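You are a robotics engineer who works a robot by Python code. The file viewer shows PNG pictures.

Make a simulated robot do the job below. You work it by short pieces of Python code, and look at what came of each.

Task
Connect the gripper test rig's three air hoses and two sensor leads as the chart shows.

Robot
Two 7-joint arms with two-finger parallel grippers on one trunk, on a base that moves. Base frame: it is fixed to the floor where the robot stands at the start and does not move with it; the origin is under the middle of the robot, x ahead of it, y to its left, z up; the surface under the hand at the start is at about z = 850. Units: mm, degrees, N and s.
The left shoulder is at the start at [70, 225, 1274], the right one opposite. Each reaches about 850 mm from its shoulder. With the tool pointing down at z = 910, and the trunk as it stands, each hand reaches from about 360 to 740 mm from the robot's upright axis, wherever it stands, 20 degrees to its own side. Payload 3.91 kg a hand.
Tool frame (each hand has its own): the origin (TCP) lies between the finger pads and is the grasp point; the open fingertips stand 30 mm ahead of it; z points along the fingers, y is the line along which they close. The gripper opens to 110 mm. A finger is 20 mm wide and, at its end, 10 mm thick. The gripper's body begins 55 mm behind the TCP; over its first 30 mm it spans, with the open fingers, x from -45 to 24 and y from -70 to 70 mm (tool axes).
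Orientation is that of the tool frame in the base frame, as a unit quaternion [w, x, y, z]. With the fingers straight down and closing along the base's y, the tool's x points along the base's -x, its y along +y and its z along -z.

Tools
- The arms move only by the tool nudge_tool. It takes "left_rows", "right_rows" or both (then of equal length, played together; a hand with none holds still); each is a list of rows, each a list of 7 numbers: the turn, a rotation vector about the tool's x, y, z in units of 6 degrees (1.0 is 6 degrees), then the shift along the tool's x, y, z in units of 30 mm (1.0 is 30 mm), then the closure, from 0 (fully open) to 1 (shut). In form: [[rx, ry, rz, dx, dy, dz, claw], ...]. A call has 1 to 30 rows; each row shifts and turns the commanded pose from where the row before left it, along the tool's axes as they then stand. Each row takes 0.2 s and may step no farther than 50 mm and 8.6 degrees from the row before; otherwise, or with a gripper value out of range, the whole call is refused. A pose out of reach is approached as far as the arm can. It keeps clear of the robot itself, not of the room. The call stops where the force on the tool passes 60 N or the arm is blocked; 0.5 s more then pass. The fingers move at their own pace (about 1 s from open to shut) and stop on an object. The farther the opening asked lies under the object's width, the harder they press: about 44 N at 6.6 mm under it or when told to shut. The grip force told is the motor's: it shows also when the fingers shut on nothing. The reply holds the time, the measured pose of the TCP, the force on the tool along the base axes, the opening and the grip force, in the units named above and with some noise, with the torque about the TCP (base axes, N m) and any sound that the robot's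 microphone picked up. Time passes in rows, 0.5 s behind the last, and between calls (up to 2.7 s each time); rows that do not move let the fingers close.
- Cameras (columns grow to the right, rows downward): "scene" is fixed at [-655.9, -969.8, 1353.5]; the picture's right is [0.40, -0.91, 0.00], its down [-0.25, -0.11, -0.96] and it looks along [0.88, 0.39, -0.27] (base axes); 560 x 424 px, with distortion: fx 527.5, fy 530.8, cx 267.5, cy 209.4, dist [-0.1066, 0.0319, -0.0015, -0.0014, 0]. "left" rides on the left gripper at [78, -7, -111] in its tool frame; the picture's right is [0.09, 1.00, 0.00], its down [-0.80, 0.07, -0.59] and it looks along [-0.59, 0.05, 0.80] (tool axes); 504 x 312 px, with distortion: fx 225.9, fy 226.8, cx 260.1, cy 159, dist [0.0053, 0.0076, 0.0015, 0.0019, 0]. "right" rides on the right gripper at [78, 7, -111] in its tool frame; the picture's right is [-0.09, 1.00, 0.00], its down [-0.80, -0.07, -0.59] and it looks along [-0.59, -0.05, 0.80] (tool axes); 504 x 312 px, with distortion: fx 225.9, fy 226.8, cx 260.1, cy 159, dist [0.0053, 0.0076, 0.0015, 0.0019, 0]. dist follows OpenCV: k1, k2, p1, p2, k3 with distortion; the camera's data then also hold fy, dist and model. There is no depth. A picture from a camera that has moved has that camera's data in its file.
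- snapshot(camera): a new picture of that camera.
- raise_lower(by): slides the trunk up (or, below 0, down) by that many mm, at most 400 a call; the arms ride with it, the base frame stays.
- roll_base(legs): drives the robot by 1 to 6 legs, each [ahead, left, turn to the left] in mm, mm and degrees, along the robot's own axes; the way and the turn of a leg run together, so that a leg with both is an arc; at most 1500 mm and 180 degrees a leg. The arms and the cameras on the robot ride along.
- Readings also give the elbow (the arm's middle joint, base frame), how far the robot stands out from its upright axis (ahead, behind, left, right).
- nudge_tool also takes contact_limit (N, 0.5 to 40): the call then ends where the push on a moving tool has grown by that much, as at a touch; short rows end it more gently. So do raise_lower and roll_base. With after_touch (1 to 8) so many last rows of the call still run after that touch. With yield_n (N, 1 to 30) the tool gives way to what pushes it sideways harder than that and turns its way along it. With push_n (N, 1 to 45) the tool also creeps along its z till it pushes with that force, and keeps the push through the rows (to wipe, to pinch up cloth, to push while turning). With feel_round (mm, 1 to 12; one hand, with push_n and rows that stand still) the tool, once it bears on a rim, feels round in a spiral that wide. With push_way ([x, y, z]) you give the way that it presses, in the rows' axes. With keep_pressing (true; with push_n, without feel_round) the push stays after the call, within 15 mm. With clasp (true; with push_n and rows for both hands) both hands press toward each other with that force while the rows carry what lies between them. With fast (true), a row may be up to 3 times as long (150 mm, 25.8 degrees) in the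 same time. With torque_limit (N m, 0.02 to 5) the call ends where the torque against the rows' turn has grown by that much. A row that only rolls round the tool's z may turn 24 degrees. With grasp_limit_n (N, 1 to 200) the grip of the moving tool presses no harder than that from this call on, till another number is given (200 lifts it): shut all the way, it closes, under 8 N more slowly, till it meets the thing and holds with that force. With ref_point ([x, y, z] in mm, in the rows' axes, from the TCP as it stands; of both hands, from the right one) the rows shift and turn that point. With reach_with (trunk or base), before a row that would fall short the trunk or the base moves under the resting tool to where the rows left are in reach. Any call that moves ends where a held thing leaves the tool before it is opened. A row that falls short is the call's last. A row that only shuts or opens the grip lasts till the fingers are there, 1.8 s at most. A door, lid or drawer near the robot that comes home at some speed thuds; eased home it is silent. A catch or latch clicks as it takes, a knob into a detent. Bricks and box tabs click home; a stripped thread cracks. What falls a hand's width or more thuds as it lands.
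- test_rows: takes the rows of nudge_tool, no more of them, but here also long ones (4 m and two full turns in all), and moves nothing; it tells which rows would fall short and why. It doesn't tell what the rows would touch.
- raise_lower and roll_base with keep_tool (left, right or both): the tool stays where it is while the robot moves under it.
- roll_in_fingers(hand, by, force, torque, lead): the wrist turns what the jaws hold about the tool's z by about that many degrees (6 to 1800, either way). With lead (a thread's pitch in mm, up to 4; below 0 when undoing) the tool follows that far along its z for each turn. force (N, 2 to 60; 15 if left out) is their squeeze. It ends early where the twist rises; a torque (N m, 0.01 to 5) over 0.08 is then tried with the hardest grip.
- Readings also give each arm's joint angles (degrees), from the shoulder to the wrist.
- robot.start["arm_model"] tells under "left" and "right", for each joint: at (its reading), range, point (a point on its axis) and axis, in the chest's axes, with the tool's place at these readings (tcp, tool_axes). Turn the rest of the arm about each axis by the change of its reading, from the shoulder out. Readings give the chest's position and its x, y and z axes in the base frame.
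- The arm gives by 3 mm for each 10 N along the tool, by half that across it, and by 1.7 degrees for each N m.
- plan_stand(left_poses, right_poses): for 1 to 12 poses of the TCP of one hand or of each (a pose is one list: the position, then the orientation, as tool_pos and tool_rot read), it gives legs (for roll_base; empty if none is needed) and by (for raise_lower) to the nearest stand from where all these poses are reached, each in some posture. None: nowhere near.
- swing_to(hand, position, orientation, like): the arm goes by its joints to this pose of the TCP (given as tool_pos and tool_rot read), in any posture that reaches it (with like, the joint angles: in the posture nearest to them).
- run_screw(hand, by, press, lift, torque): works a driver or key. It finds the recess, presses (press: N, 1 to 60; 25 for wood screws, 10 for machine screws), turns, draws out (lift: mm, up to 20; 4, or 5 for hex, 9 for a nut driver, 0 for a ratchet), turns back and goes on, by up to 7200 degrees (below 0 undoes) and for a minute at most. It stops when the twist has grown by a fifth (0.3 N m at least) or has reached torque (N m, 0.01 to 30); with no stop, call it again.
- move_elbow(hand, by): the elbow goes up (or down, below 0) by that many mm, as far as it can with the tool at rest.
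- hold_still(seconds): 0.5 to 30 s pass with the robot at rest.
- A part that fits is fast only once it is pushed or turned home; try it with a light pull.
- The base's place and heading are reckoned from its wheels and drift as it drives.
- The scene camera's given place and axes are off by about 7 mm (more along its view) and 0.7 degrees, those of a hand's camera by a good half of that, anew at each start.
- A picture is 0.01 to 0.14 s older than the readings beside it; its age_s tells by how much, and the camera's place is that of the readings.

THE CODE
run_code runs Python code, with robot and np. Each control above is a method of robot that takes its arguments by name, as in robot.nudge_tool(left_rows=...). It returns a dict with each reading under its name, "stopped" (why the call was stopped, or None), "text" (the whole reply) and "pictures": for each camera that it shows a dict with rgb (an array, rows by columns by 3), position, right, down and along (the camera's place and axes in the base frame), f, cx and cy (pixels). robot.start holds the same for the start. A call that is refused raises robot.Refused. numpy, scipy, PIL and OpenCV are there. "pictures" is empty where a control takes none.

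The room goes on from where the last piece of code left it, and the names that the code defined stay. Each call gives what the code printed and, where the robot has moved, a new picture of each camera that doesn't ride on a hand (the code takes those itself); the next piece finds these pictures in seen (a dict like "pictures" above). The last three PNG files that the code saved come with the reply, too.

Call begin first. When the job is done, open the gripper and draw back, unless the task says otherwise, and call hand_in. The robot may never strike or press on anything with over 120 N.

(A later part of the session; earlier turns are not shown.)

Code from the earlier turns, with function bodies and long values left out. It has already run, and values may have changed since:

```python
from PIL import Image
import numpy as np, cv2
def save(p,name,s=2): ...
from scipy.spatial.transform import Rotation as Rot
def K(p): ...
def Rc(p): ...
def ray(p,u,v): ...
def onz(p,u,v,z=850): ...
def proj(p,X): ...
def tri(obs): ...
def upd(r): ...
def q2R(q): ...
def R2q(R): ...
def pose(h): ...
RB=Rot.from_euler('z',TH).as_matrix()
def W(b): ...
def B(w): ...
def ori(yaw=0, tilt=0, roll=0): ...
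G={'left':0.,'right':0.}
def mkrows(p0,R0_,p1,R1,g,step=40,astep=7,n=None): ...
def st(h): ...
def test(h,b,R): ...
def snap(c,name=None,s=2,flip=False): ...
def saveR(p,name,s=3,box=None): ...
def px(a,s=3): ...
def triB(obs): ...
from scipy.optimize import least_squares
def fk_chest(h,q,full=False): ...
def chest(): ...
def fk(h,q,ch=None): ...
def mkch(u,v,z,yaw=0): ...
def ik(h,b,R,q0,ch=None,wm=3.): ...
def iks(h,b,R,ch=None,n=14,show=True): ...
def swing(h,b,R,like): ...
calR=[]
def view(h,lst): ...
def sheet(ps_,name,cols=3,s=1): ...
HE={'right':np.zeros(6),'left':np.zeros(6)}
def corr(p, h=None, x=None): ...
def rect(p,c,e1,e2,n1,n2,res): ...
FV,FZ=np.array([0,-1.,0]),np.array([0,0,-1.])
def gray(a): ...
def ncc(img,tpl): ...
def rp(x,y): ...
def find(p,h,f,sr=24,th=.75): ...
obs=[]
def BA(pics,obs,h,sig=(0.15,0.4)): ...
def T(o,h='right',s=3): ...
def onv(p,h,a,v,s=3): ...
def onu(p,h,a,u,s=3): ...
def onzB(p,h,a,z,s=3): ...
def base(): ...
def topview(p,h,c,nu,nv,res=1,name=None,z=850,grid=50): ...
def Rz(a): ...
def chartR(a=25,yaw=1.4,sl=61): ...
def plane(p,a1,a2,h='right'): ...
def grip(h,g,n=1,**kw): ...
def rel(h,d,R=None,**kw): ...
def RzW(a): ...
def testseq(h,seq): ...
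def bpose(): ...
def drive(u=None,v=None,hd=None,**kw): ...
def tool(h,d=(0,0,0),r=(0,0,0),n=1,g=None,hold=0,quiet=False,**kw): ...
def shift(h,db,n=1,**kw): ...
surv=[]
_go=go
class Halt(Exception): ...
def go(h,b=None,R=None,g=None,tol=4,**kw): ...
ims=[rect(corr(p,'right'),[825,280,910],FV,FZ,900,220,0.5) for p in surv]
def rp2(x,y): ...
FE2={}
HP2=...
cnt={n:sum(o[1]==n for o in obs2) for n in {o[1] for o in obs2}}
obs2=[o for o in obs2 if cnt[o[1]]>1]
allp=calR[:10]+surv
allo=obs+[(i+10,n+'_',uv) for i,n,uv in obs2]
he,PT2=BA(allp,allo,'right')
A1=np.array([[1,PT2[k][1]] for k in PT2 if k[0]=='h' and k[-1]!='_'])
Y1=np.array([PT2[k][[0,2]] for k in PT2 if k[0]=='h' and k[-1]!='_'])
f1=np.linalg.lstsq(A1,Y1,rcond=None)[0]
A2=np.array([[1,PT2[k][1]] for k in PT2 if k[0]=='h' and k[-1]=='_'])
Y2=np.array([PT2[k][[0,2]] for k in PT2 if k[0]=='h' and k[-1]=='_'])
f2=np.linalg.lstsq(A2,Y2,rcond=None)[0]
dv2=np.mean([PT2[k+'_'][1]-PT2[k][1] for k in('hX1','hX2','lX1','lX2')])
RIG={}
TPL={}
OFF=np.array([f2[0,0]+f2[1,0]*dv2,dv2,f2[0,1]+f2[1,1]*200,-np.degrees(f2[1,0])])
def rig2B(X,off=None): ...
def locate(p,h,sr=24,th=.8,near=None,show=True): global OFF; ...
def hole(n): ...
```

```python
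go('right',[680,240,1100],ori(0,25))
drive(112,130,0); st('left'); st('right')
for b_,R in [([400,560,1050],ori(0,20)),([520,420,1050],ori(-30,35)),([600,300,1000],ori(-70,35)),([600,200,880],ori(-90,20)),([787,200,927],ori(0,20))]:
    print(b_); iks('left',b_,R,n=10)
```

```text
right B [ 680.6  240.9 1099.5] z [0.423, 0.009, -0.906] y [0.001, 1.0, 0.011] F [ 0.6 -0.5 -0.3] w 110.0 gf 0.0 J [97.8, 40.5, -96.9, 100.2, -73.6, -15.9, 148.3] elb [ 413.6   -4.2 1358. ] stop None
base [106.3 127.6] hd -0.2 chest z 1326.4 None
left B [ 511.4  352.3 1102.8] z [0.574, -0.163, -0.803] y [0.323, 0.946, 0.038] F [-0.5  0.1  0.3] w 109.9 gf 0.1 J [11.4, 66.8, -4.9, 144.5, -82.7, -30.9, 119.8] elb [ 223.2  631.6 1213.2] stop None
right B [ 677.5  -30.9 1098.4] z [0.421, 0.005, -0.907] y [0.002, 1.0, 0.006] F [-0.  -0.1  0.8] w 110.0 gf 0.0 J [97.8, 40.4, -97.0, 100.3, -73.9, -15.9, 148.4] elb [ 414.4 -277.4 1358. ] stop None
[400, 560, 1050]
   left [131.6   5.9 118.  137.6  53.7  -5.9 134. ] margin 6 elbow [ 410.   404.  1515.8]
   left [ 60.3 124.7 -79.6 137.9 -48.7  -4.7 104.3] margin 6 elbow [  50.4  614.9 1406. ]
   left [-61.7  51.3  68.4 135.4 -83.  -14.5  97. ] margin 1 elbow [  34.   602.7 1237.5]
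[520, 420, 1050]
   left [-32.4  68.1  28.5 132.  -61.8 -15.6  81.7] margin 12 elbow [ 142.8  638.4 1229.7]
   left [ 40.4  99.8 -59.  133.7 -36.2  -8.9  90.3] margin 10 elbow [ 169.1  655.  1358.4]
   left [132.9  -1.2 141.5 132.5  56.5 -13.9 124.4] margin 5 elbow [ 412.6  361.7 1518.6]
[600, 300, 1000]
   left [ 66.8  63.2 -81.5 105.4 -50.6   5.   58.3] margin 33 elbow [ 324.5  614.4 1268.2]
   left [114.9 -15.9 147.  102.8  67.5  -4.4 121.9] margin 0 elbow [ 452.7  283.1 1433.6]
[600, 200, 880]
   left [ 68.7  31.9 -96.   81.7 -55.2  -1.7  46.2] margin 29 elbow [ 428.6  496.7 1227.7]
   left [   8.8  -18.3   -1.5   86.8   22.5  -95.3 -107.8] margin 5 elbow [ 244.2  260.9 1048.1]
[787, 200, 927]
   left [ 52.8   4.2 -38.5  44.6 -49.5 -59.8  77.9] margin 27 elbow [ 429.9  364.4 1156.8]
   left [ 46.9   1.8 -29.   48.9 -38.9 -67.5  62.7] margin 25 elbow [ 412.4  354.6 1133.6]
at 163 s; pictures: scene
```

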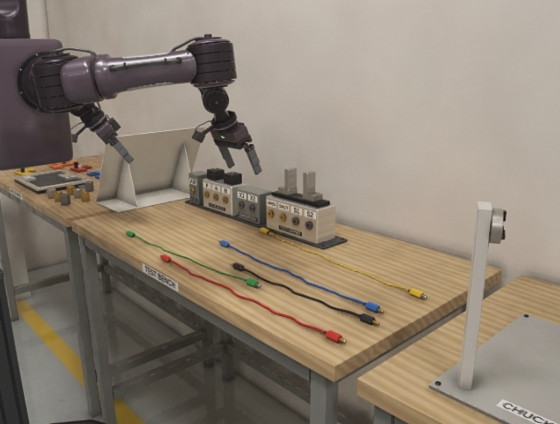

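```python
pp=view('right',[]); locate(pp,'right'); OFFr=OFF.copy()
go('right',[600,-220,1080],ori(30,30))
calL=[]
go('left',[620,300,1080],ori(-15,32),tol=10)
for b_,y,t,ro in [([690,250,1020],0,30,0),([700,300,1040],-45,25,0),([720,240,990],-20,25,0),([700,200,965],0,45,0),([720,220,1000],0,30,-25),([730,200,1060],0,12,0),([710,160,1040],20,22,0),([700,180,1020],10,30,20),([680,330,1000],-30,35,0),([740,170,980],0,22,0)]:
    go('left',b_,ori(y,t,ro),tol=15); view('left',calL)
sheet(calL,'sheet.png')
```

```text
rig [815.5, 8.06, 907.03, 0.58] ['lS1', 'lSHUT', 'lOPEN', 'lTEST', 'lGRIP', 'lB', 'lBLOCK', 'lX1', 'lX2'] rms 0.06
right B [ 598.9 -218.4 1080.5] z [0.432, 0.25, -0.867] y [-0.498, 0.867, 0.002] F [0.6 0.6 0.3] w 110.0 gf 0.1 J [92.8, 85.8, -96.1, 112.7, -56.7, 0.7, 86.6] elb [ 218.7 -392.4 1325.9] stop None
left B [ 617.8  300.8 1079.9] z [0.512, -0.136, -0.848] y [0.262, 0.965, 0.004] F [0.1 0.2 0.2] w 109.9 gf 0.0 J [53.8, 52.1, -50.0, 118.0, -81.8, -35.3, 123.9] elb [ 342.7  582.9 1221. ] stop None
left B [ 688.3  250.2 1021.2] z [0.502, 0.001, -0.865] y [-0.009, 1.0, -0.004] F [-0.1  0.   0. ] w 109.9 gf 0.1 J [64.1, 34.7, -68.5, 94.3, -75.1, -44.4, 135.2] elb [ 413.3  509.1 1223.7] stop None
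left B [ 701.6  301.3 1041.5] z [0.295, -0.3, -0.907] y [0.709, 0.705, -0.002] F [ 0.  -0.1 -0.1] w 109.9 gf 0.0 J [68.7, 45.1, -67.3, 86.8, -70.8, -11.4, 78.6] elb [ 394.4  551.3 1254.8] stop None
left B [719.6 238.2 987.4] z [0.395, -0.144, -0.907] y [0.341, 0.94, -0.001] F [-0.4 -0.3  0.4] w 109.9 gf 0.0 J [64.3, 32.4, -69.8, 81.4, -65.9, -30.8, 104.0] elb [ 420.   497.7 1222.1] stop None
left B [699.3 201.5 964.4] z [0.707, 0.003, -0.707] y [-0.006, 1.0, -0.002] F [-0.3  0.2  0. ] w 109.9 gf 0.1 J [57.6, 33.2, -80.9, 95.2, -35.3, -59.6, 114.0] elb [ 401.4  498.5 1188.1] stop None
left B [ 719.5  219.6 1001.3] z [0.496, -0.367, -0.787] y [0.004, 0.907, -0.42] F [-0.2  0.5 -0.8] w 109.9 gf 0.0 J [55.6, 39.3, -63.3, 90.2, -50.6, -25.7, 122.8] elb [ 385.6  530.9 1194.8] stop None
left B [ 730.1  199.8 1061.6] z [0.208, -0.003, -0.978] y [-0.006, 1.0, -0.004] F [-0.5  0.4 -1.2] w 109.9 gf 0.0 J [86.9, 15.0, -85.3, 62.3, -83.3, -13.2, 136.4] elb [ 472.5  415.4 1314.4] stop None
left B [ 709.6  159.8 1040.1] z [0.354, 0.129, -0.926] y [-0.345, 0.939, -0.001] F [0.3 0.5 0. ] w 109.9 gf 0.0 J [89.7, 9.0, -96.2, 69.7, -80.2, -20.0, 170.6] elb [ 476.6  375.7 1322. ] stop None
left B [ 700.7  181.2 1021. ] z [0.441, 0.375, -0.815] y [-0.16, 0.927, 0.34] F [0.4 0.5 0.3] w 109.9 gf 0.1 J [96.7, -2.0, -117.1, 69.7, -80.5, -17.1, 168.4] elb [ 478.3  323.  1352.7] stop None
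left B [678.4 329.7 999.1] z [0.496, -0.284, -0.821] y [0.501, 0.865, 0.003] F [ 0.8 -0.7  0.4] w 109.9 gf 0.1 J [97.5, 55.8, -121.0, 103.5, -30.9, -10.8, 102.7] elb [ 365.7  590.7 1338.4] stop None
left B [741.1 170.6 979. ] z [0.373, 0.001, -0.928] y [-0.001, 1.0, 0.001] F [-0.4  0.7 -0.4] w 109.9 gf 0.1 J [90.3, 10.6, -110.9, 67.1, -59.1, -10.7, 148.1] elb [ 479.4  390.1 1323. ] stop None
at 189 s; pictures: scene, sheet.png
```

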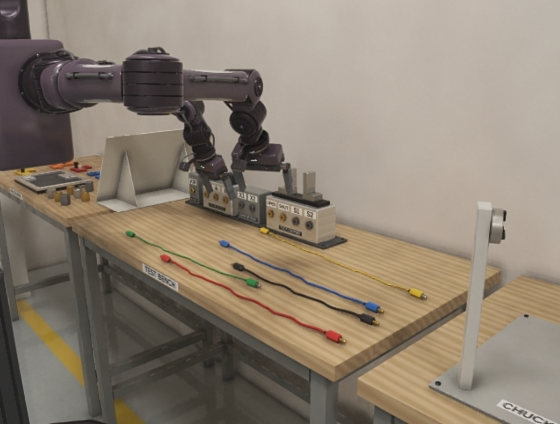

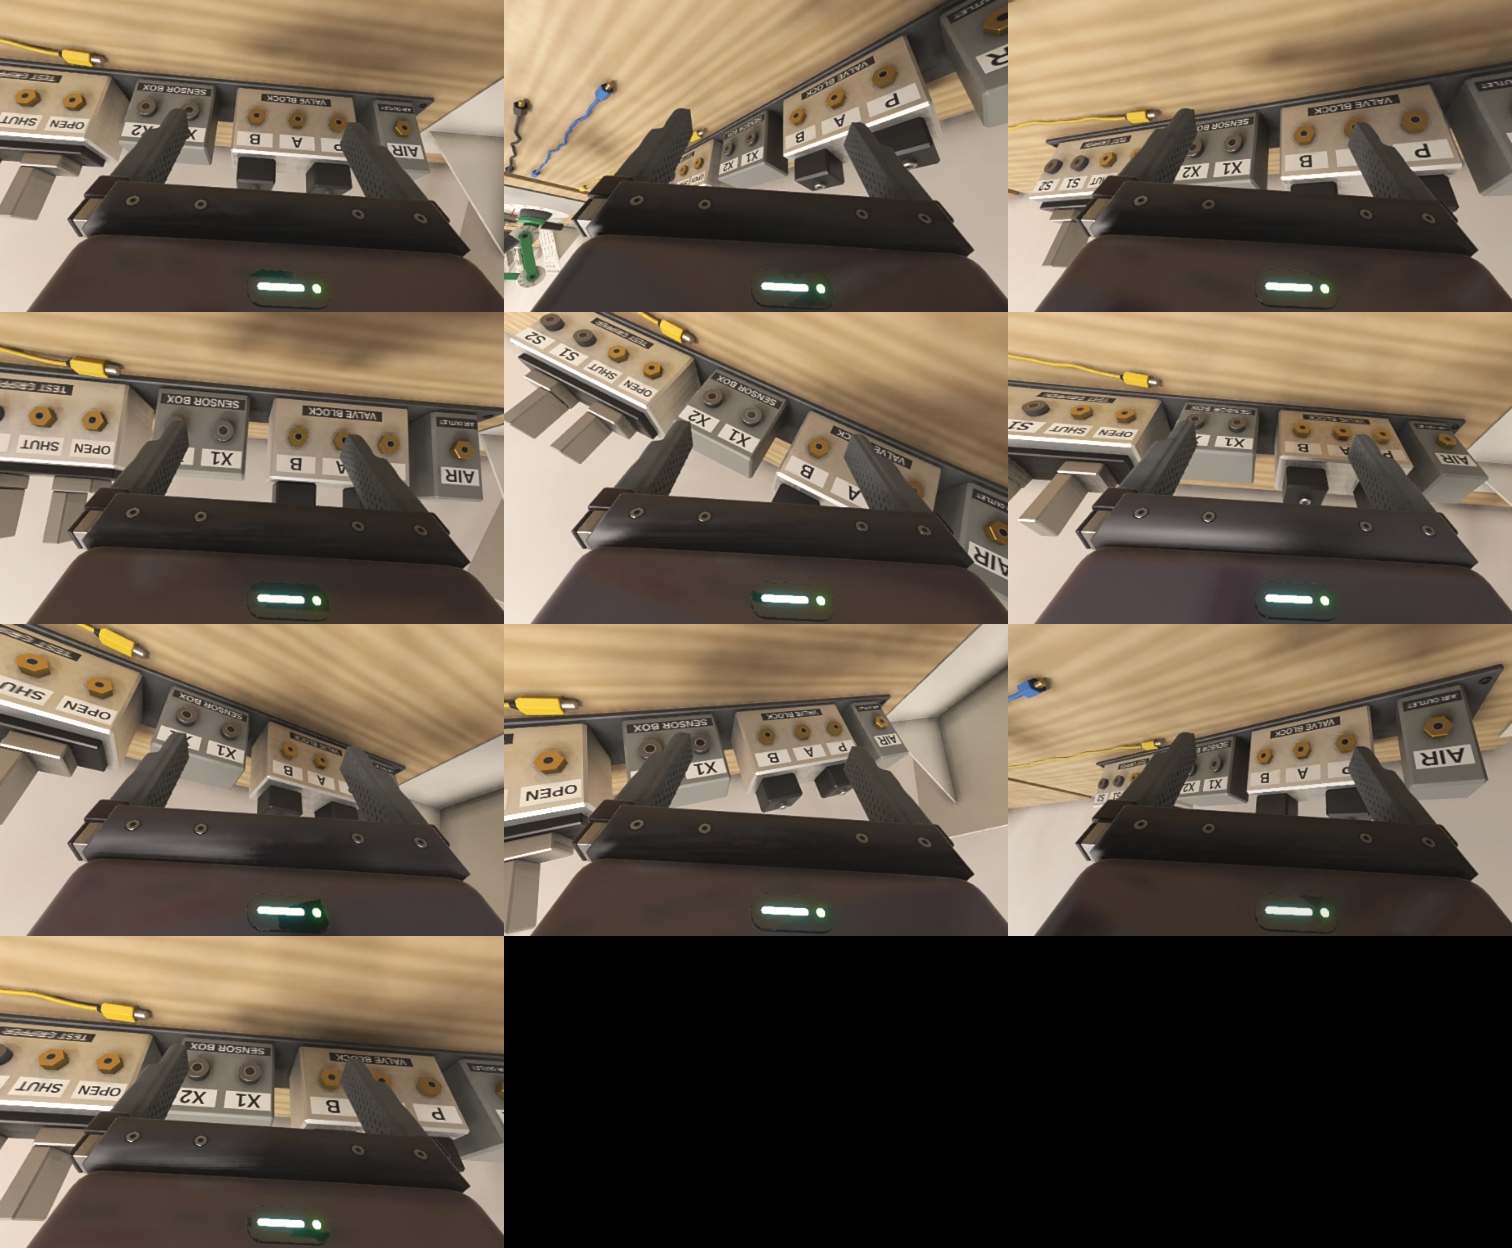

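```python
obsL=[]
for it in range(2):
    obsL=[]
    for i,p in enumerate(calL):
        q=corr(p,'left')
        for k,t in TPL.items():
            X=rig2B(RIG[k])[0]; uv=proj(q,W(X))[0]
            if not(5<uv[0]<499 and 5<uv[1]<200) or np.linalg.norm(W(X)-q['position'])>400: continue
            uv=find(p,'left',dict(X=X,tpl=t),22 if it==0 else 8,.82)
            if uv is not None: obsL.append((i,k,uv))
    N=len(calL)
    def f(x):
        r=[]
        for i,p in enumerate(calL):
            o=[o for o in obsL if o[0]==i]
            if not o: continue
            c=corr(corr(p,x=x[:6]),x=x[10+6*i:16+6*i])
            r.append(((proj(c,rig2B(np.array([RIG[k[1]] for k in o]),x[6:10])@RB.T)-np.array([k[2] for k in o]))/.3).ravel())
        return np.r_[np.concatenate(r),(x[10:].reshape(N,6)/np.array([.12]*3+[.35]*3)).ravel(),x[:3]/.5,x[3:6]/4,(x[6:10]-OFFr)/np.array([2,2,2,.3])]
    s=least_squares(f,np.r_[HE['left'],OFF,np.zeros(6*N)],loss='soft_l1'); HE['left']=s.x[:6]; OFF=s.x[6:10].copy()
    print(len(obsL),np.sqrt(np.mean(s.fun[:2*len(obsL)]**2))*.3,np.round(s.x[:10],2).tolist(),np.round(np.sqrt(np.diag(np.linalg.inv(s.jac.T@s.jac)))[:10],2).tolist())
def camtool(p,h):
    q=corr(p,h); return p['tR'].T@(q['position']-p['tp']),p['tR'].T@Rc(q)
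def raytool(p,h,a,s=3):
    o,d=ray(corr(p,h),*px(a,s)); return p['tR'].T@(o-p['tp']),p['tR'].T@d
def ontx(p,h,a,x,s=3,ax=0):
    o,d=raytool(p,h,a,s); return o+d*(x-o[ax])/d[ax]
print(camtool(calL[0],'left')[0],camtool(calR[0],'right')[0])
print('L screws',[ontx(calL[0],'left',a,24).round(1).tolist() for a in[(398,602),(602,613),(1073,642),(1261,655)]])
print('R screws',[ontx(calR[0],'right',a,24).round(1).tolist() for a in[(331,649),(516,636),(983,607),(1187,596)]])
print('L tips',[ontx(calL[0],'left',a,30,ax=2).round(1).tolist() for a in[(557,328),(566,402),(1044,368),(1020,434)]])
print('R tips',[ontx(calR[0],'right',a,30,ax=2).round(1).tolist() for a in[(529,373),(552,439),(1011,333),(1002,405)]])
```

```text
70 0.12294009126862566 [-0.44, -0.21, -0.0, -3.41, -0.08, -1.41, 817.12, 7.71, 910.2, 0.29] [0.11, 0.19, 0.1, 1.02, 1.0, 0.75, 1.02, 0.58, 0.97, 0.2]
72 0.12366925332351031 [-0.45, -0.21, -0.01, -3.4, -0.06, -1.4, 817.15, 7.72, 910.26, 0.29] [0.11, 0.19, 0.1, 1.02, 0.99, 0.75, 1.02, 0.58, 0.96, 0.2]
[  78.5  -10.2 -112.2] [  79.8    9.4 -111.3]
L screws [[24.0, -44.6, -64.7], [24.0, -24.1, -64.6], [24.0, 25.7, -64.6], [24.0, 46.2, -64.7]]
R screws [[24.0, -44.9, -61.2], [24.0, -24.0, -61.0], [24.0, 27.1, -60.9], [24.0, 48.4, -60.9]]
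L tips [[9.6, -55.2, 30.0], [-9.6, -55.1, 30.0], [9.5, 57.1, 30.0], [-8.9, 57.0, 30.0]]
R tips [[11.2, -53.6, 30.0], [-7.1, -53.3, 30.0], [11.9, 56.8, 30.0], [-6.6, 56.9, 30.0]]
at 189 s; pictures: none, as the robot has not moved
```

```python
FT={'left':([(557,328),(566,402),(1044,368),(1020,434)],[(398,602),(602,613),(1073,642),(1261,655)]),'right':([(529,373),(552,439),(1011,333),(1002,405)],[(331,649),(516,636),(983,607),(1187,596)])}
sets=[('right',calR[:10],[(i,n,uv) for i,n,uv in obs]),('right',surv,obs2),('left',calL,obsL)]
names=sorted(RIG); 
def tool2img(p,h,x,P):
    # nominal mount, no noise
    return proj(corr(p,x=x),np.array(P)@p['tR'].T+p['tp'])
NV=sum(len(s_[1]) for s_ in sets)
def f(x):
    he={'right':x[:6],'left':x[6:12]}; offs=x[12:24].reshape(3,4); xs,zs,ya,yb,xt=x[24:29]; e=x[29:].reshape(NV,6); r=[]; j=0
    for si,(h,pics,ob) in enumerate(sets):
        for i,p in enumerate(pics):
            o=[o for o in ob if o[0]==i]
            if o:
                c=corr(corr(p,x=he[h]),x=e[j]); r.append(((proj(c,rig2B(np.array([RIG[k[1]] for k in o]),offs[si])@RB.T)-np.array([k[2] for k in o]))/.35).ravel())
            j+=1
    for h,pics in(('right',calR[:10]),('left',calL)):
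        P=[[xt,-55,30],[-xt,-55,30],[xt,55,30],[-xt,55,30],[xs,-ya,zs],[xs,-yb,zs],[xs,yb,zs],[xs,ya,zs]]
        U=np.array([px(a) for a in FT[h][0]+FT[h][1]])
        r.append(((np.mean([tool2img(p,h,he[h],P) for p in pics[:4]],0)-U)/np.array([.6]*4+[.4]*4)[:,None]).ravel())
    return np.r_[np.concatenate(r),(e/np.array([.12]*3+[.35]*3)).ravel(),x[:3]/.5,x[3:6]/4,x[6:9]/.5,x[9:12]/4,(xs-24)/2,(xt-9.7)/.4]
x0=np.r_[HE['right'],HE['left'],[816.9,0,908,0],[816.5,9.7,908.3,.5],OFF,[24,-63,46,25,9.6],np.zeros(6*NV)]
s=least_squares(f,x0,loss='soft_l1',max_nfev=15)
print(np.round(s.x[:29],2).tolist(),s.cost)
HE['right']=s.x[:6].copy(); HE['left']=s.x[6:12].copy(); OFF=s.x[20:24].copy()
print(camtool(calL[0],'left')[0],camtool(calR[0],'right')[0])
print('L tips',[ontx(calL[0],'left',a,30,ax=2).round(1).tolist() for a in FT['left'][0]])
print('R tips',[ontx(calR[0],'right',a,30,ax=2).round(1).tolist() for a in FT['right'][0]])
locate(pp,'right'); locate(calL[-1],'left');
```

```text
[0.32, 0.67, 0.05, 0.76, 1.09, -2.11, -0.65, -0.24, 0.01, -3.43, -1.39, -1.18, 817.46, -0.32, 908.86, -0.11, 816.79, 9.64, 908.53, 0.38, 817.22, 7.51, 909.77, 0.27, 23.65, -63.46, 46.2, 25.31, 9.61] 120.48486352646532
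[  79.5  -10.4 -111.2] [  78.2    7.9 -112.1]
L tips [[10.4, -55.1, 30.0], [-8.8, -55.1, 30.0], [10.2, 56.6, 30.0], [-8.1, 56.5, 30.0]]
R tips [[9.8, -54.7, 30.0], [-8.5, -54.5, 30.0], [10.2, 56.0, 30.0], [-8.5, 56.1, 30.0]]
rig [815.5, 7.89, 908.64, 0.41] ['lS1', 'lSHUT', 'lOPEN', 'lTEST', 'lGRIP', 'lB', 'lBLOCK', 'lX1', 'lX2'] rms 0.11
rig [816.27, 8.45, 910.38, 0.28] ['lSHUT', 'lOPEN', 'lTEST', 'lP', 'lB', 'lVALVE', 'lBLOCK', 'lX1', 'lSENS', 'lBOX'] rms 0.15
at 189 s; pictures: none, as the robot has not moved
```

```python
go('left',[640,400,1100],ori(-30,35))
go('right',[680,-60,1030],ori(10,10),g=0.0)
a=view('right',[]); locate(a,'right')
go('right',[730,-30,960],ori(0,15))
b=view('right',[]); locate(b,'right')
saveR(b,'a.png')
topview(b,'right',(770,-30),500,900,0.35,'b.png',z=858,grid=20);
```

```text
left B [ 639.4  401.3 1100.8] z [0.502, -0.286, -0.816] y [0.495, 0.869, 0.0] F [0.5 0.6 0.1] w 109.9 gf 0.1 J [109.1, 75.8, -114.0, 114.8, -48.0, -3.6, 98.2] elb [ 271.6  642.  1351.2] stop None
right B [ 681.5  -58.1 1029.1] z [0.176, 0.025, -0.984] y [-0.174, 0.985, -0.006] F [-0.3 -1.1  0.3] w 110.0 gf 0.2 J [92.2, 37.2, -100.2, 84.9, -73.3, -4.0, 127.2] elb [ 426.9 -262.5 1332.6] stop None
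rig [816.32, 7.45, 909.26, 0.36] ['lS1', 'lTEST', 'lGRIP', 'lB'] rms 0.06
right B [726.1 -30.3 960.8] z [0.255, -0.003, -0.967] y [-0.002, 1.0, -0.004] F [ 0.4 -0.4  0.3] w 110.0 gf 0.1 J [83.7, 27.1, -101.2, 70.2, -63.9, -10.8, 132.0] elb [ 450.1 -217.  1292. ] stop None
rig [816.51, 7.03, 909.36, 0.34] ['lTEST', 'lGRIP', 'lX1', 'lSENS'] rms 0.06
at 197 s; pictures: scene, a.png, b.png
```

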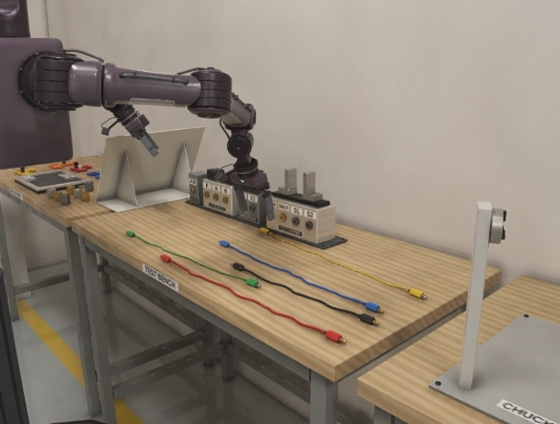

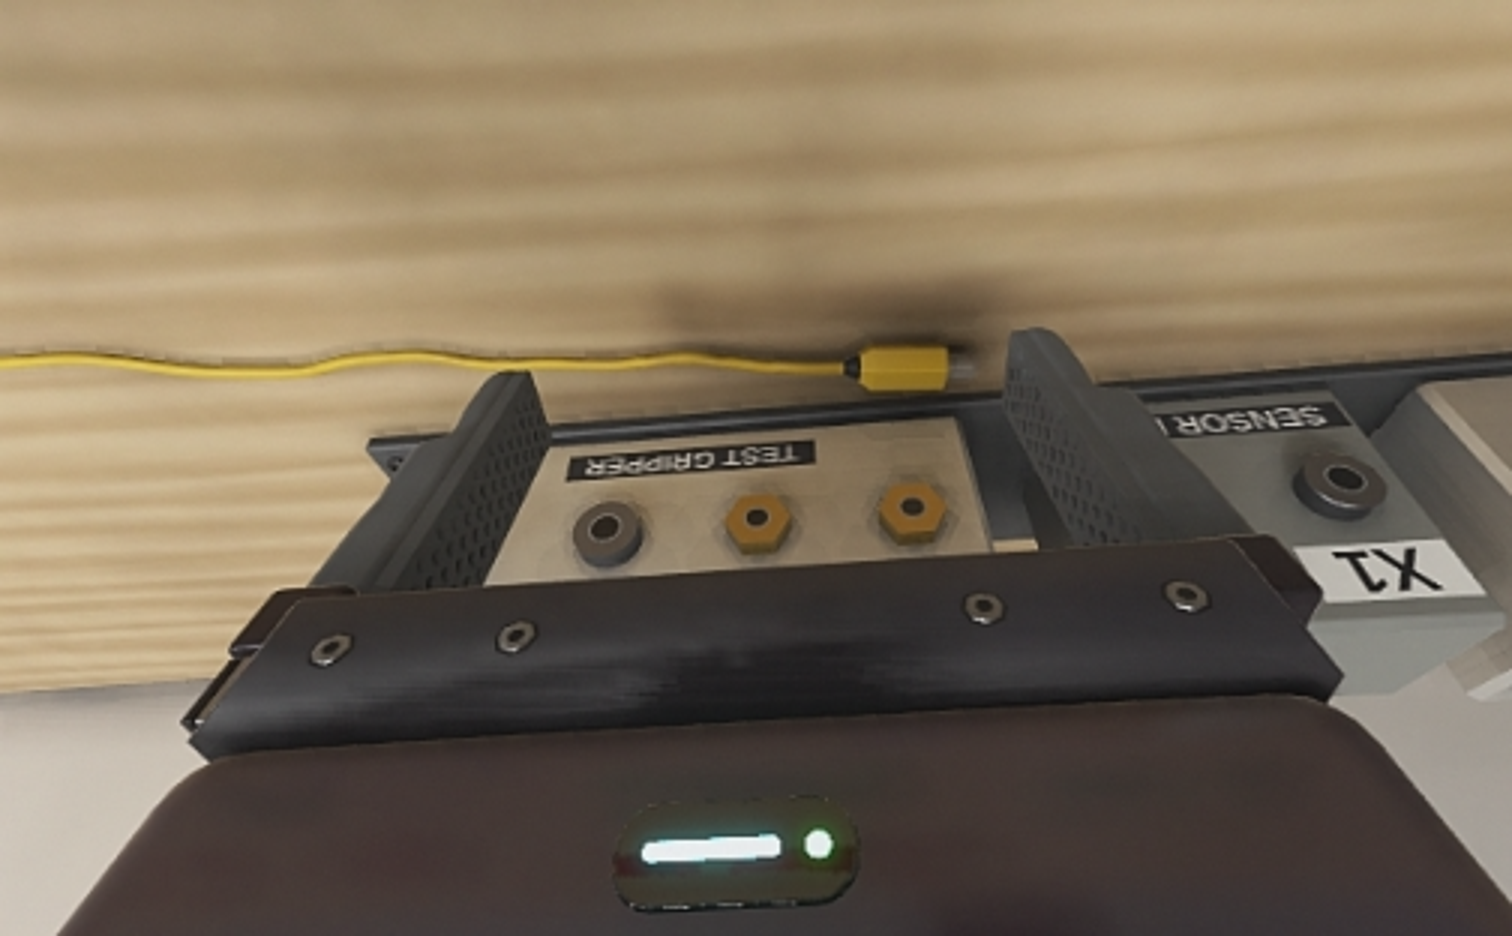

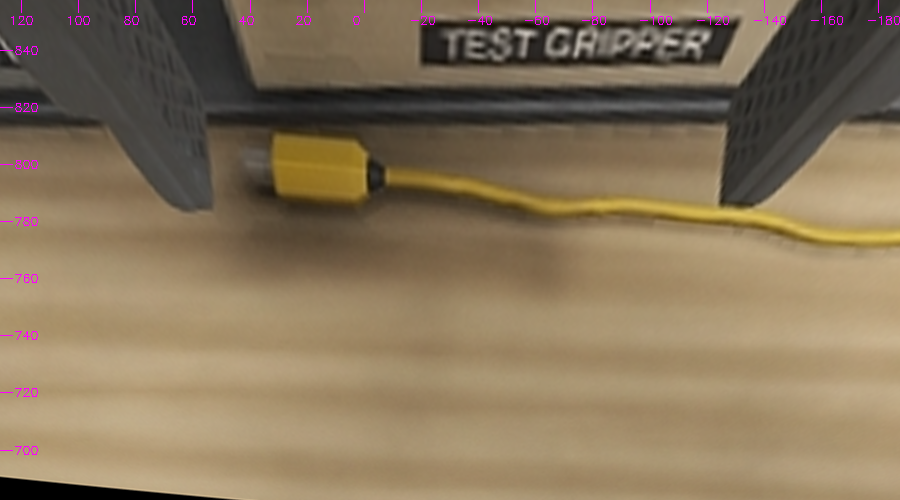

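```python
for a_ in [(690,359),(640,363),(740,366),(780,369)]: print(onzB(b,'right',a_,852.5))
print('plate',onzB(b,'right',(700,410),850))
go('right',[760,-65,940],ori(0,30),g=1.0)
go('right',[792,-65,905],ori(0,30),step=10)
a=view('right',[]); saveR(a,'a.png'); locate(a,'right')
c=view('left',[]); saveR(c,'b.png')
```

```text
[790.5 -65.  852.5]
[790.6 -84.2 852.5]
[795.9 -46.5 852.5]
[798.9 -31.3 852.5]
plate [820.4 -66.3 850. ]
right B [760.9 -66.1 938.7] z [0.499, -0.002, -0.867] y [0.006, 1.0, 0.001] F [ 0.2 -0.9 -0.7] w 0.0 gf 34.1 J [80.5, 34.2, -105.5, 74.8, -44.0, -21.3, 126.3] elb [ 431.1 -246.9 1284.4] stop None
right B [791.9 -63.5 906.4] z [0.498, 0.004, -0.867] y [-0.005, 1.0, 0.002] F [ 0.5  0.2 -0.4] w 0.0 gf 33.5 J [76.5, 27.1, -105.8, 60.8, -39.4, -16.6, 121.1] elb [ 443.3 -216.5 1262. ] stop None
locate: too few [('lGRIP', array([211.5, 138.2]))]
at 200 s; pictures: scene, a.png, b.png
```

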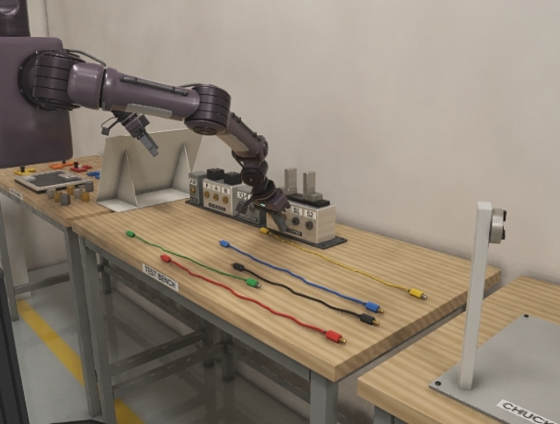

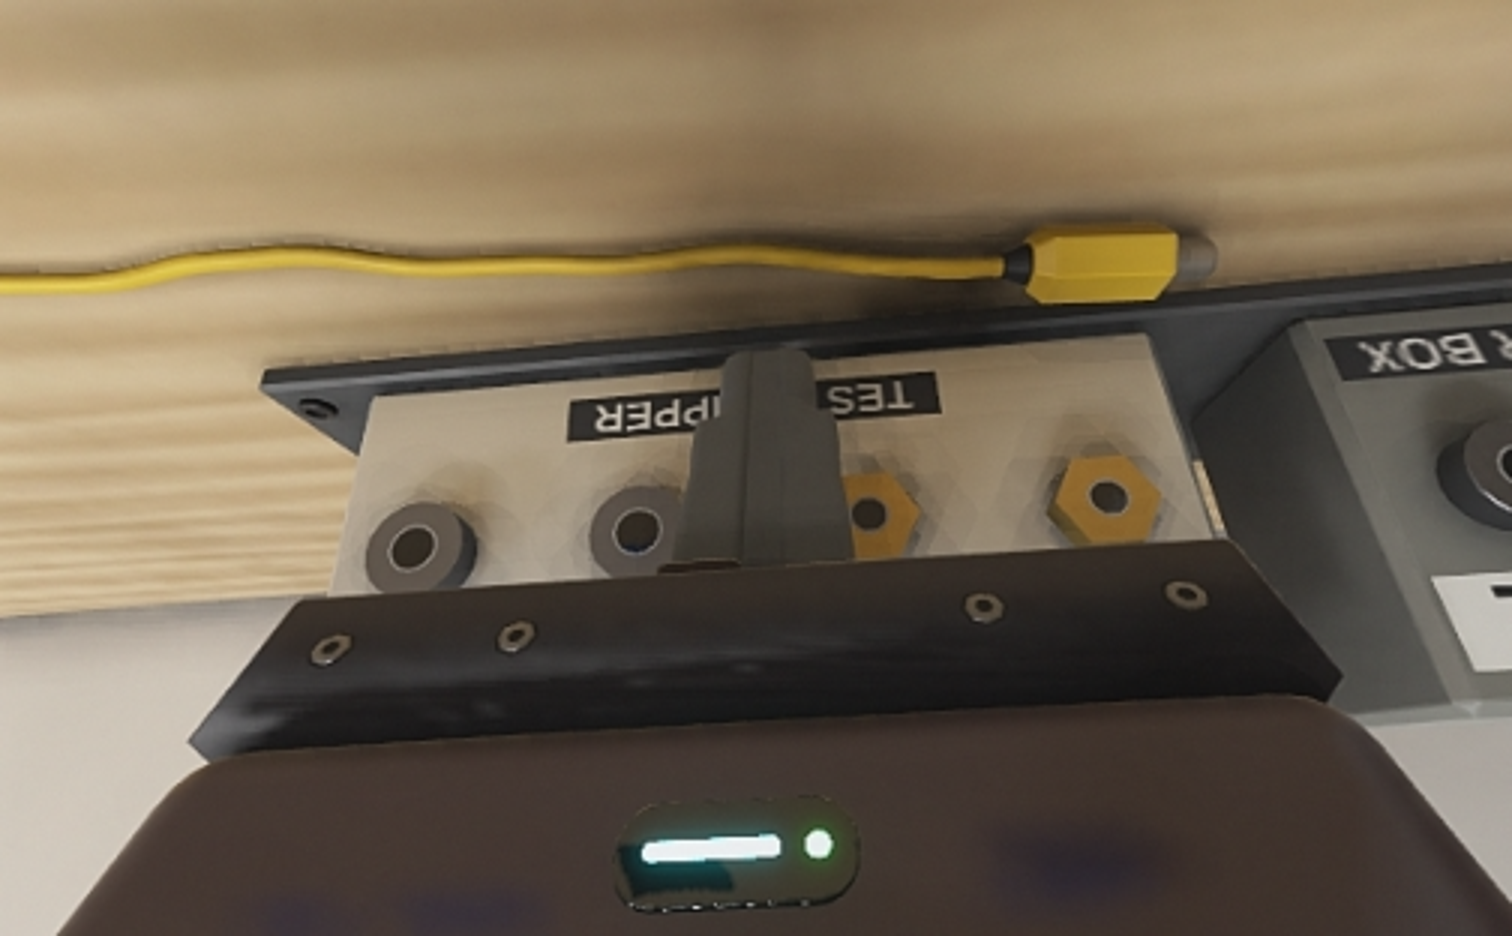

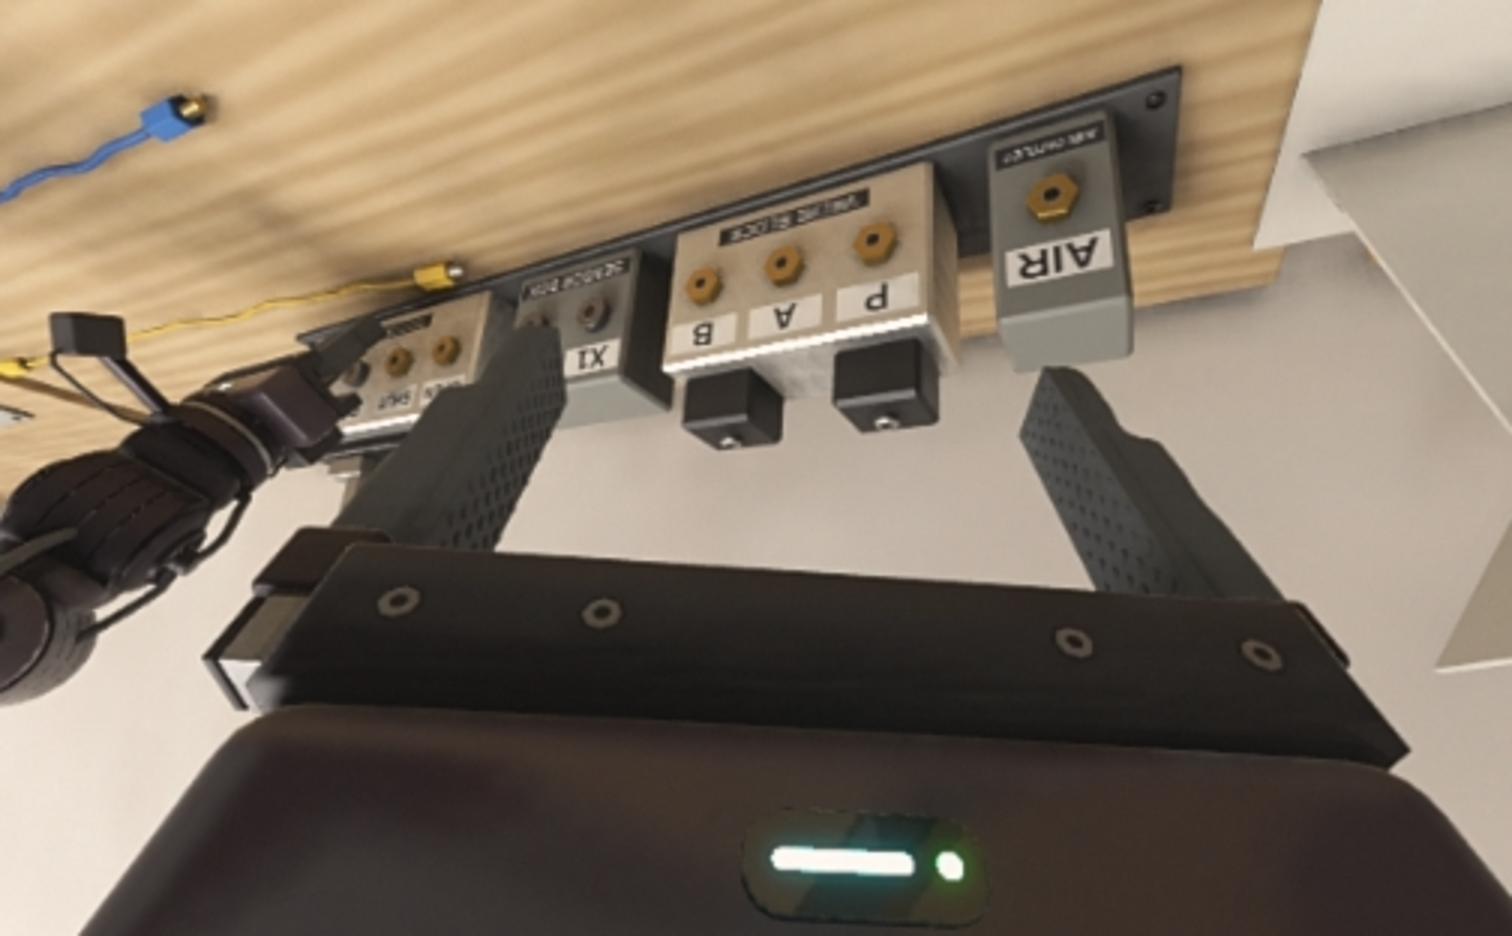

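```python
print(T([(a,735,253),(b,690,359)]),T([(a,262,388),(b,369,449)]),T([(a,1213,256),(b,974,367)]))
def last(r): 
    t=r['text'].split('\n'); print([l for l in t if not l.startswith(('left_','right_','time','trunk','robot x','stands','chest'))])
_go0=_go
def _go(h,b=None,R=None,g=None,step=40,astep=7,quiet=False,**kw):
    p0,Ra=pose(h)
    p1=p0 if b is None else W(b); R=Ra if R is None else R
    if g is not None: G[h]=g
    rows=mkrows(p0,Ra,p1,R,G[h],step,astep)
    for i in range(0,len(rows),30):
        r=upd(robot.nudge_tool(**{h+'_rows':rows[i:i+30]},**kw))
        if r['stopped']: break
    if not quiet: st(h)
    return r
r=go('right',[793,-65,876],ori(0,30),step=1.5,contact_limit=3)
r=upd(robot.hold_still(seconds=0.5)); st('right')
a=view('right',[]); saveR(a,'a.png')
```

```text
(array([799.7, -68.2, 842.8]), [1.2, 1.2]) (array([ 824.1, -207.9,  855.3]), [0.4, 0.4]) (array([798.7,  42. , 858.8]), [0.7, 0.7])
right B [792.6 -66.1 881.1] z [0.5, 0.005, -0.866] y [-0.005, 1.0, 0.003] F [-0.3  1.1  0.1] w 0.0 gf 34.1 J [74.9, 25.0, -108.4, 56.9, -36.2, -14.8, 121.0] elb [ 446.2 -208.7 1249.4] stop stopped in row 19 (right hand): the force on the tool changed by as much as was asked; the commanded pose now lies on the row's line, as far along as the tool got
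right B [792.4 -66.2 881.1] z [0.5, 0.005, -0.866] y [-0.005, 1.0, 0.003] F [ 1.   0.9 -0.4] w 0.0 gf 34.1 J [74.9, 25.1, -108.4, 56.9, -36.1, -14.8, 121.0] elb [ 446.2 -208.7 1249.4] stop None
at 206 s; pictures: scene, a.png
```

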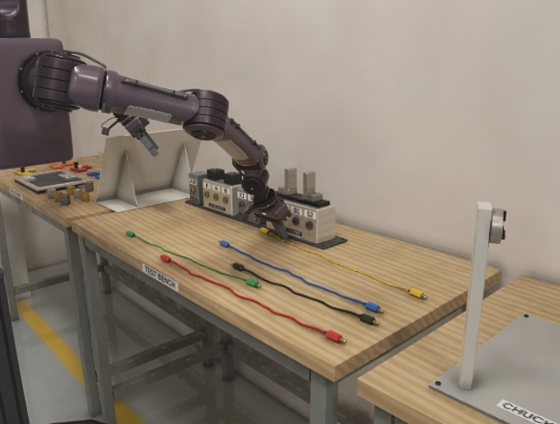

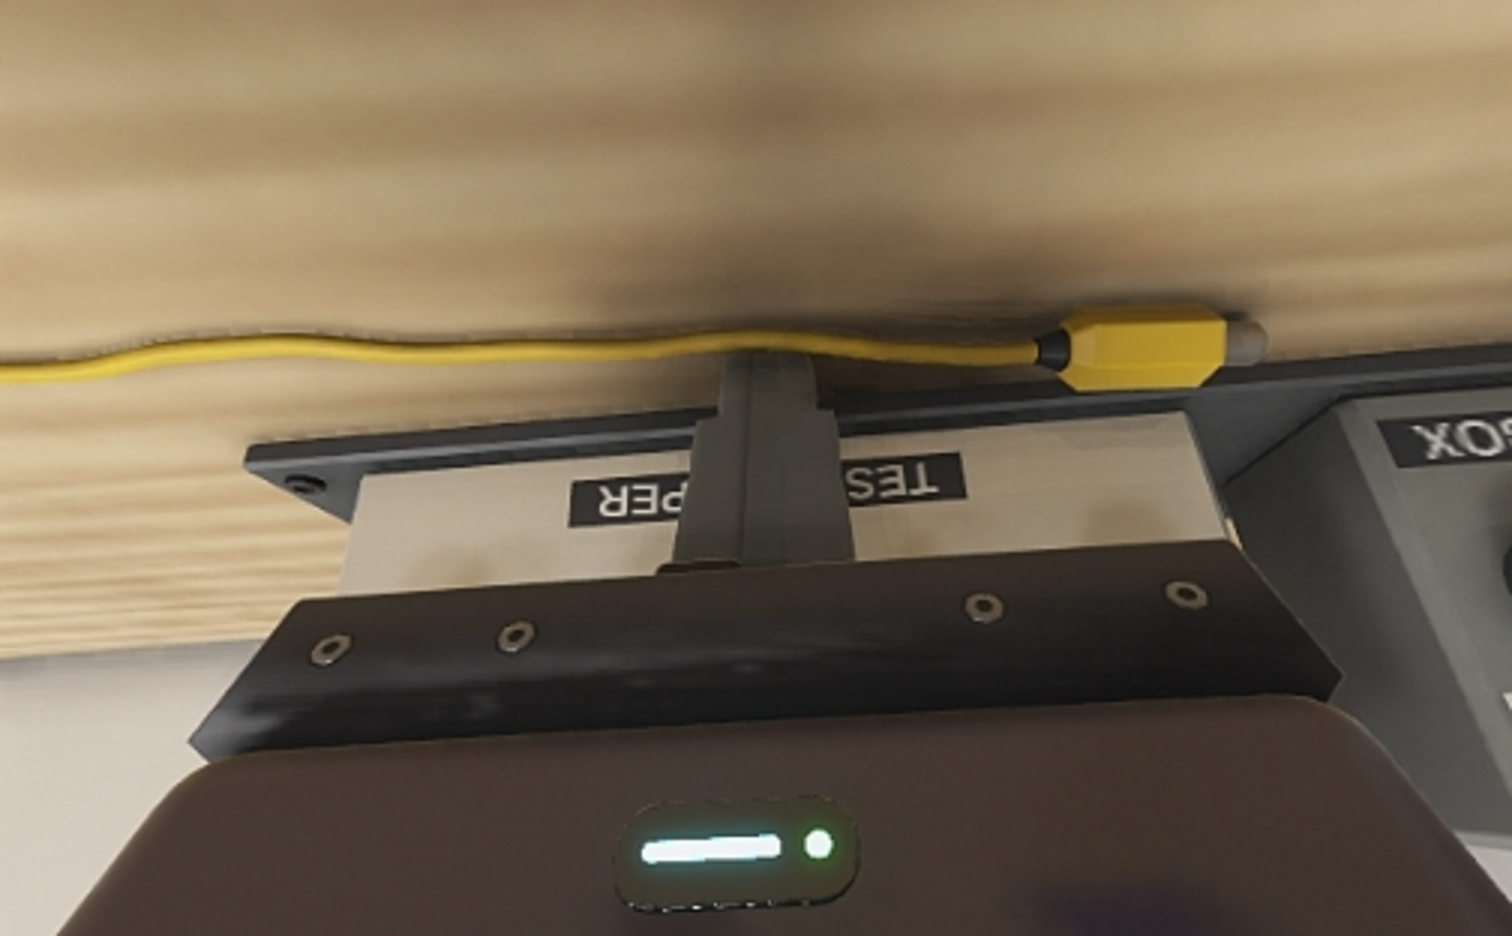

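```python
r=go('right',[735,-58,881.6],ori(0,30),step=4,contact_limit=6)
a=view('right',[]); saveR(a,'a.png',2)
r=go('right',[685,-52,881.6],ori(0,30),step=4,contact_limit=6)
b=view('right',[]); saveR(b,'b.png',2)
```

```text
right B [735.8 -57.  880.7] z [0.5, -0.002, -0.866] y [0.006, 1.0, 0.002] F [0.2 0.2 0.7] w 0.0 gf 34.2 J [74.4, 33.3, -107.4, 74.6, -37.0, -24.9, 125.1] elb [ 425.4 -245.2 1251.1] stop None
right B [685.4 -51.1 880.4] z [0.505, -0.008, -0.863] y [0.006, 1.0, -0.006] F [ 0.2 -0.5 -0.2] w 0.0 gf 33.7 J [74.0, 38.7, -108.7, 87.1, -37.0, -32.3, 128.6] elb [ 409.4 -268.4 1258.4] stop None
at 213 s; pictures: scene, a.png, b.png
```

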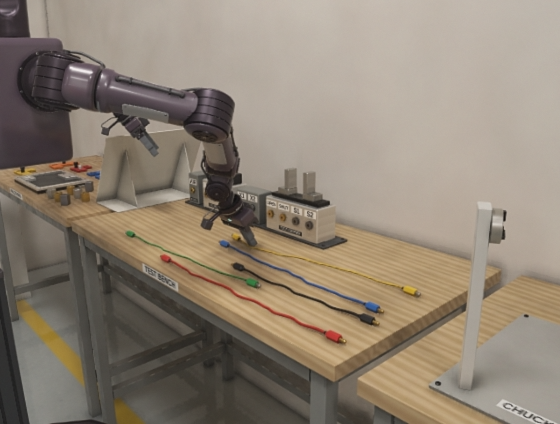

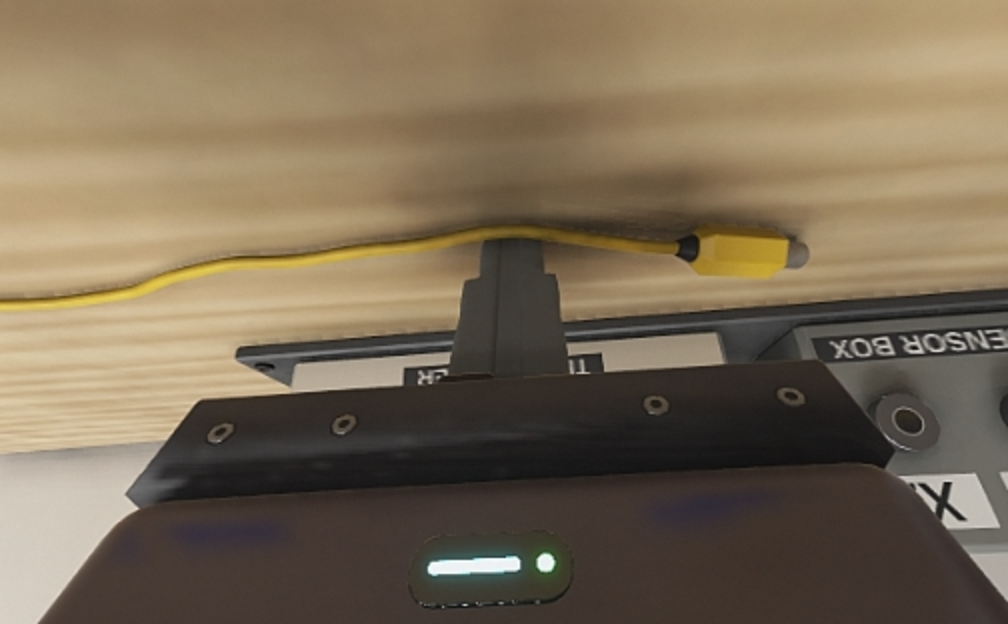

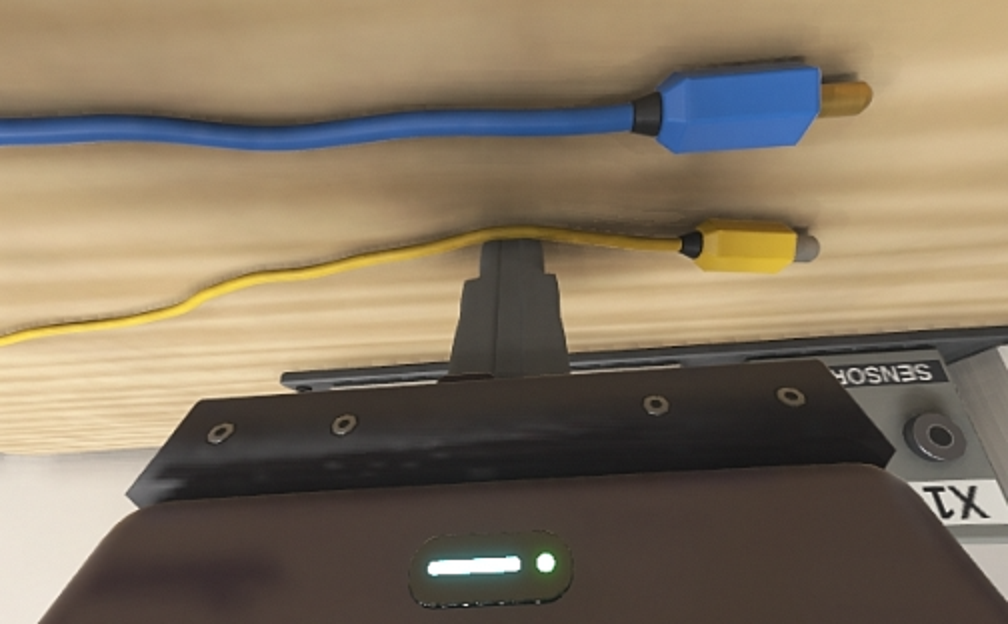

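```python
ZT=850.
def cmask(rgb,col):
    hsv=cv2.cvtColor(rgb,cv2.COLOR_RGB2HSV).astype(int); H,Sa,V=hsv[...,0],hsv[...,1],hsv[...,2]
    if col=='y': m=(H>=20)&(H<=34)&(Sa>160)&(V>70)
    if col=='b': m=(H>=98)&(H<=125)&(Sa>90)
    if col=='g': m=(H>=50)&(H<=85)&(Sa>80)
    if col=='r': m=((H>=170)|(H<=5))&(Sa>110)
    if col=='k': m=(V<85)&(Sa<110)
    return m
PL=dict(R=10.,L=31.,ch=4.,pin=11.)
def plugpts(x,z=None,roll=0,pitch=0):
    # x=(u,v,yaw) of the body's middle; pin toward yaw
    R=PL['R'];L=PL['L']; z=ZT+R*.866 if z is None else z
    an=np.radians(np.arange(6)*60+roll); P=[]
    for s_,r_ in((L/2,R),(-L/2+PL['ch'],R),(-L/2,R*.62)):
        P+=[[s_,r_*np.cos(t),r_*np.sin(t)] for t in an]
    Rm=Rz(x[2])@Rot.from_euler('y',-pitch,degrees=True).as_matrix()
    return np.array(P)@Rm.T+np.array([x[0],x[1],z])
def sil(q,P,box,ss=4):
    uv=proj(q,P@RB.T); hull=cv2.convexHull((((uv-box[:2]+.5)*ss-.5)*16).astype(np.int32))
    im=np.zeros(((box[3]-box[1])*ss,(box[2]-box[0])*ss),np.uint8); cv2.fillConvexPoly(im,hull,255,cv2.LINE_8,4)
    return cv2.resize(im,None,fx=1/ss,fy=1/ss,interpolation=cv2.INTER_AREA).astype(np.float32)/255
from scipy.optimize import minimize
def fitplug(p,h,col,x0,name='fit.png',fitz=False):
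    q=corr(p,h); m=cmask(p['rgb'],col).astype(np.uint8)
    uv=proj(q,plugpts(x0)@RB.T); c=uv.mean(0); rad=int(np.ptp(uv,axis=0).max()*.9+14)
    box=np.array([max(0,int(c[0])-rad),max(0,int(c[1])-rad),min(504,int(c[0])+rad),min(312,int(c[1])+rad)])
    sc=226/np.linalg.norm(W([x0[0],x0[1],858])-q['position']); k=int(9.5*sc)|1
    m=cv2.morphologyEx(m,cv2.MORPH_CLOSE,np.ones((3,3),np.uint8))
    mo=cv2.morphologyEx(m,cv2.MORPH_OPEN,cv2.getStructuringElement(cv2.MORPH_ELLIPSE,(k,k)))
    n,lab,stt,cen=cv2.connectedComponentsWithStats(mo)
    j=1+np.argmin(np.linalg.norm(cen[1:]-c,axis=1)); c0=B(onz(q,*cen[j],858.7)); x0=np.array([c0[0],c0[1],x0[2]]); c=cen[j]
    box=np.array([max(0,int(c[0])-rad),max(0,int(c[1])-rad),min(504,int(c[0])+rad),min(312,int(c[1])+rad)])
    M=(m*cv2.dilate((lab==j).astype(np.uint8),np.ones((5,5),np.uint8)))[box[1]:box[3],box[0]:box[2]].astype(np.float32)
    cost=lambda x: np.abs(sil(q,plugpts(x),box)-M).sum()/M.sum()
    best=min((minimize(cost,x0+[0,0,d],method='Nelder-Mead',options=dict(initial_simplex=x0+[0,0,d]+np.array([[0,0,0],[2,0,0],[0,2,0],[0,0,6]]),xatol=.03,fatol=1e-4)) for d in(-15,0,15)),key=lambda s:s.fun)
    x=best.x; s_=8
    im=cv2.resize(p['rgb'][box[1]:box[3],box[0]:box[2]],None,fx=s_,fy=s_,interpolation=cv2.INTER_CUBIC)
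    d=np.array([np.cos(np.radians(x[2])),np.sin(np.radians(x[2])),0]); cc=np.array([x[0],x[1],ZT+PL['R']*.866])
    uv=(proj(q,plugpts(x)@RB.T)-box[:2]+.5)*s_; cv2.polylines(im,[cv2.convexHull(uv.astype(np.int32))],True,(255,0,255),1)
    for t in(-23,PL['L']/2+PL['pin']): cv2.circle(im,tuple(((proj(q,W(cc+t*d))[0]-box[:2]+.5)*s_).astype(int)),4,(0,255,255),1)
    if name: Image.fromarray(im).save(name)
    print('plug',col,x,'miss',round(best.fun,3)); return x
rel('right',[8,0,3],step=5); rel('right',[5,0,70])
go('right',[700,-5,965],ori(78,18),g=0.5)
a=view('right',[]); saveR(a,'a.png',2)
x=fitplug(a,'right','y',[702,28,78])
```

```text
right B [692.5 -51.6 884.5] z [0.503, -0.007, -0.864] y [0.008, 1.0, -0.004] F [ 0.1 -0.6 -0.1] w 0.0 gf 33.6 J [75.3, 37.7, -109.6, 85.8, -37.4, -31.0, 129.3] elb [ 415.  -265.4 1260.3] stop None
right B [697.4 -51.1 954.1] z [0.503, -0.005, -0.865] y [0.007, 1.0, -0.002] F [ 0.8 -0.1  0.1] w 0.0 gf 33.7 J [81.6, 41.3, -105.0, 92.6, -48.2, -29.9, 133.8] elb [ 408.4 -279.6 1292.3] stop None
right B [699.7  -5.5 964.9] z [0.064, 0.301, -0.952] y [-0.978, 0.209, 0.0] F [-0.4 -0.8 -0.2] w 55.3 gf 0.1 J [94.6, 28.3, -119.8, 73.4, -48.1, 20.2, 62.8] elb [ 449.1 -223.2 1335.2] stop None
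plug y [698.3  27.1  80.7] miss 0.452
at 219 s; pictures: scene, a.png, fit.png
```

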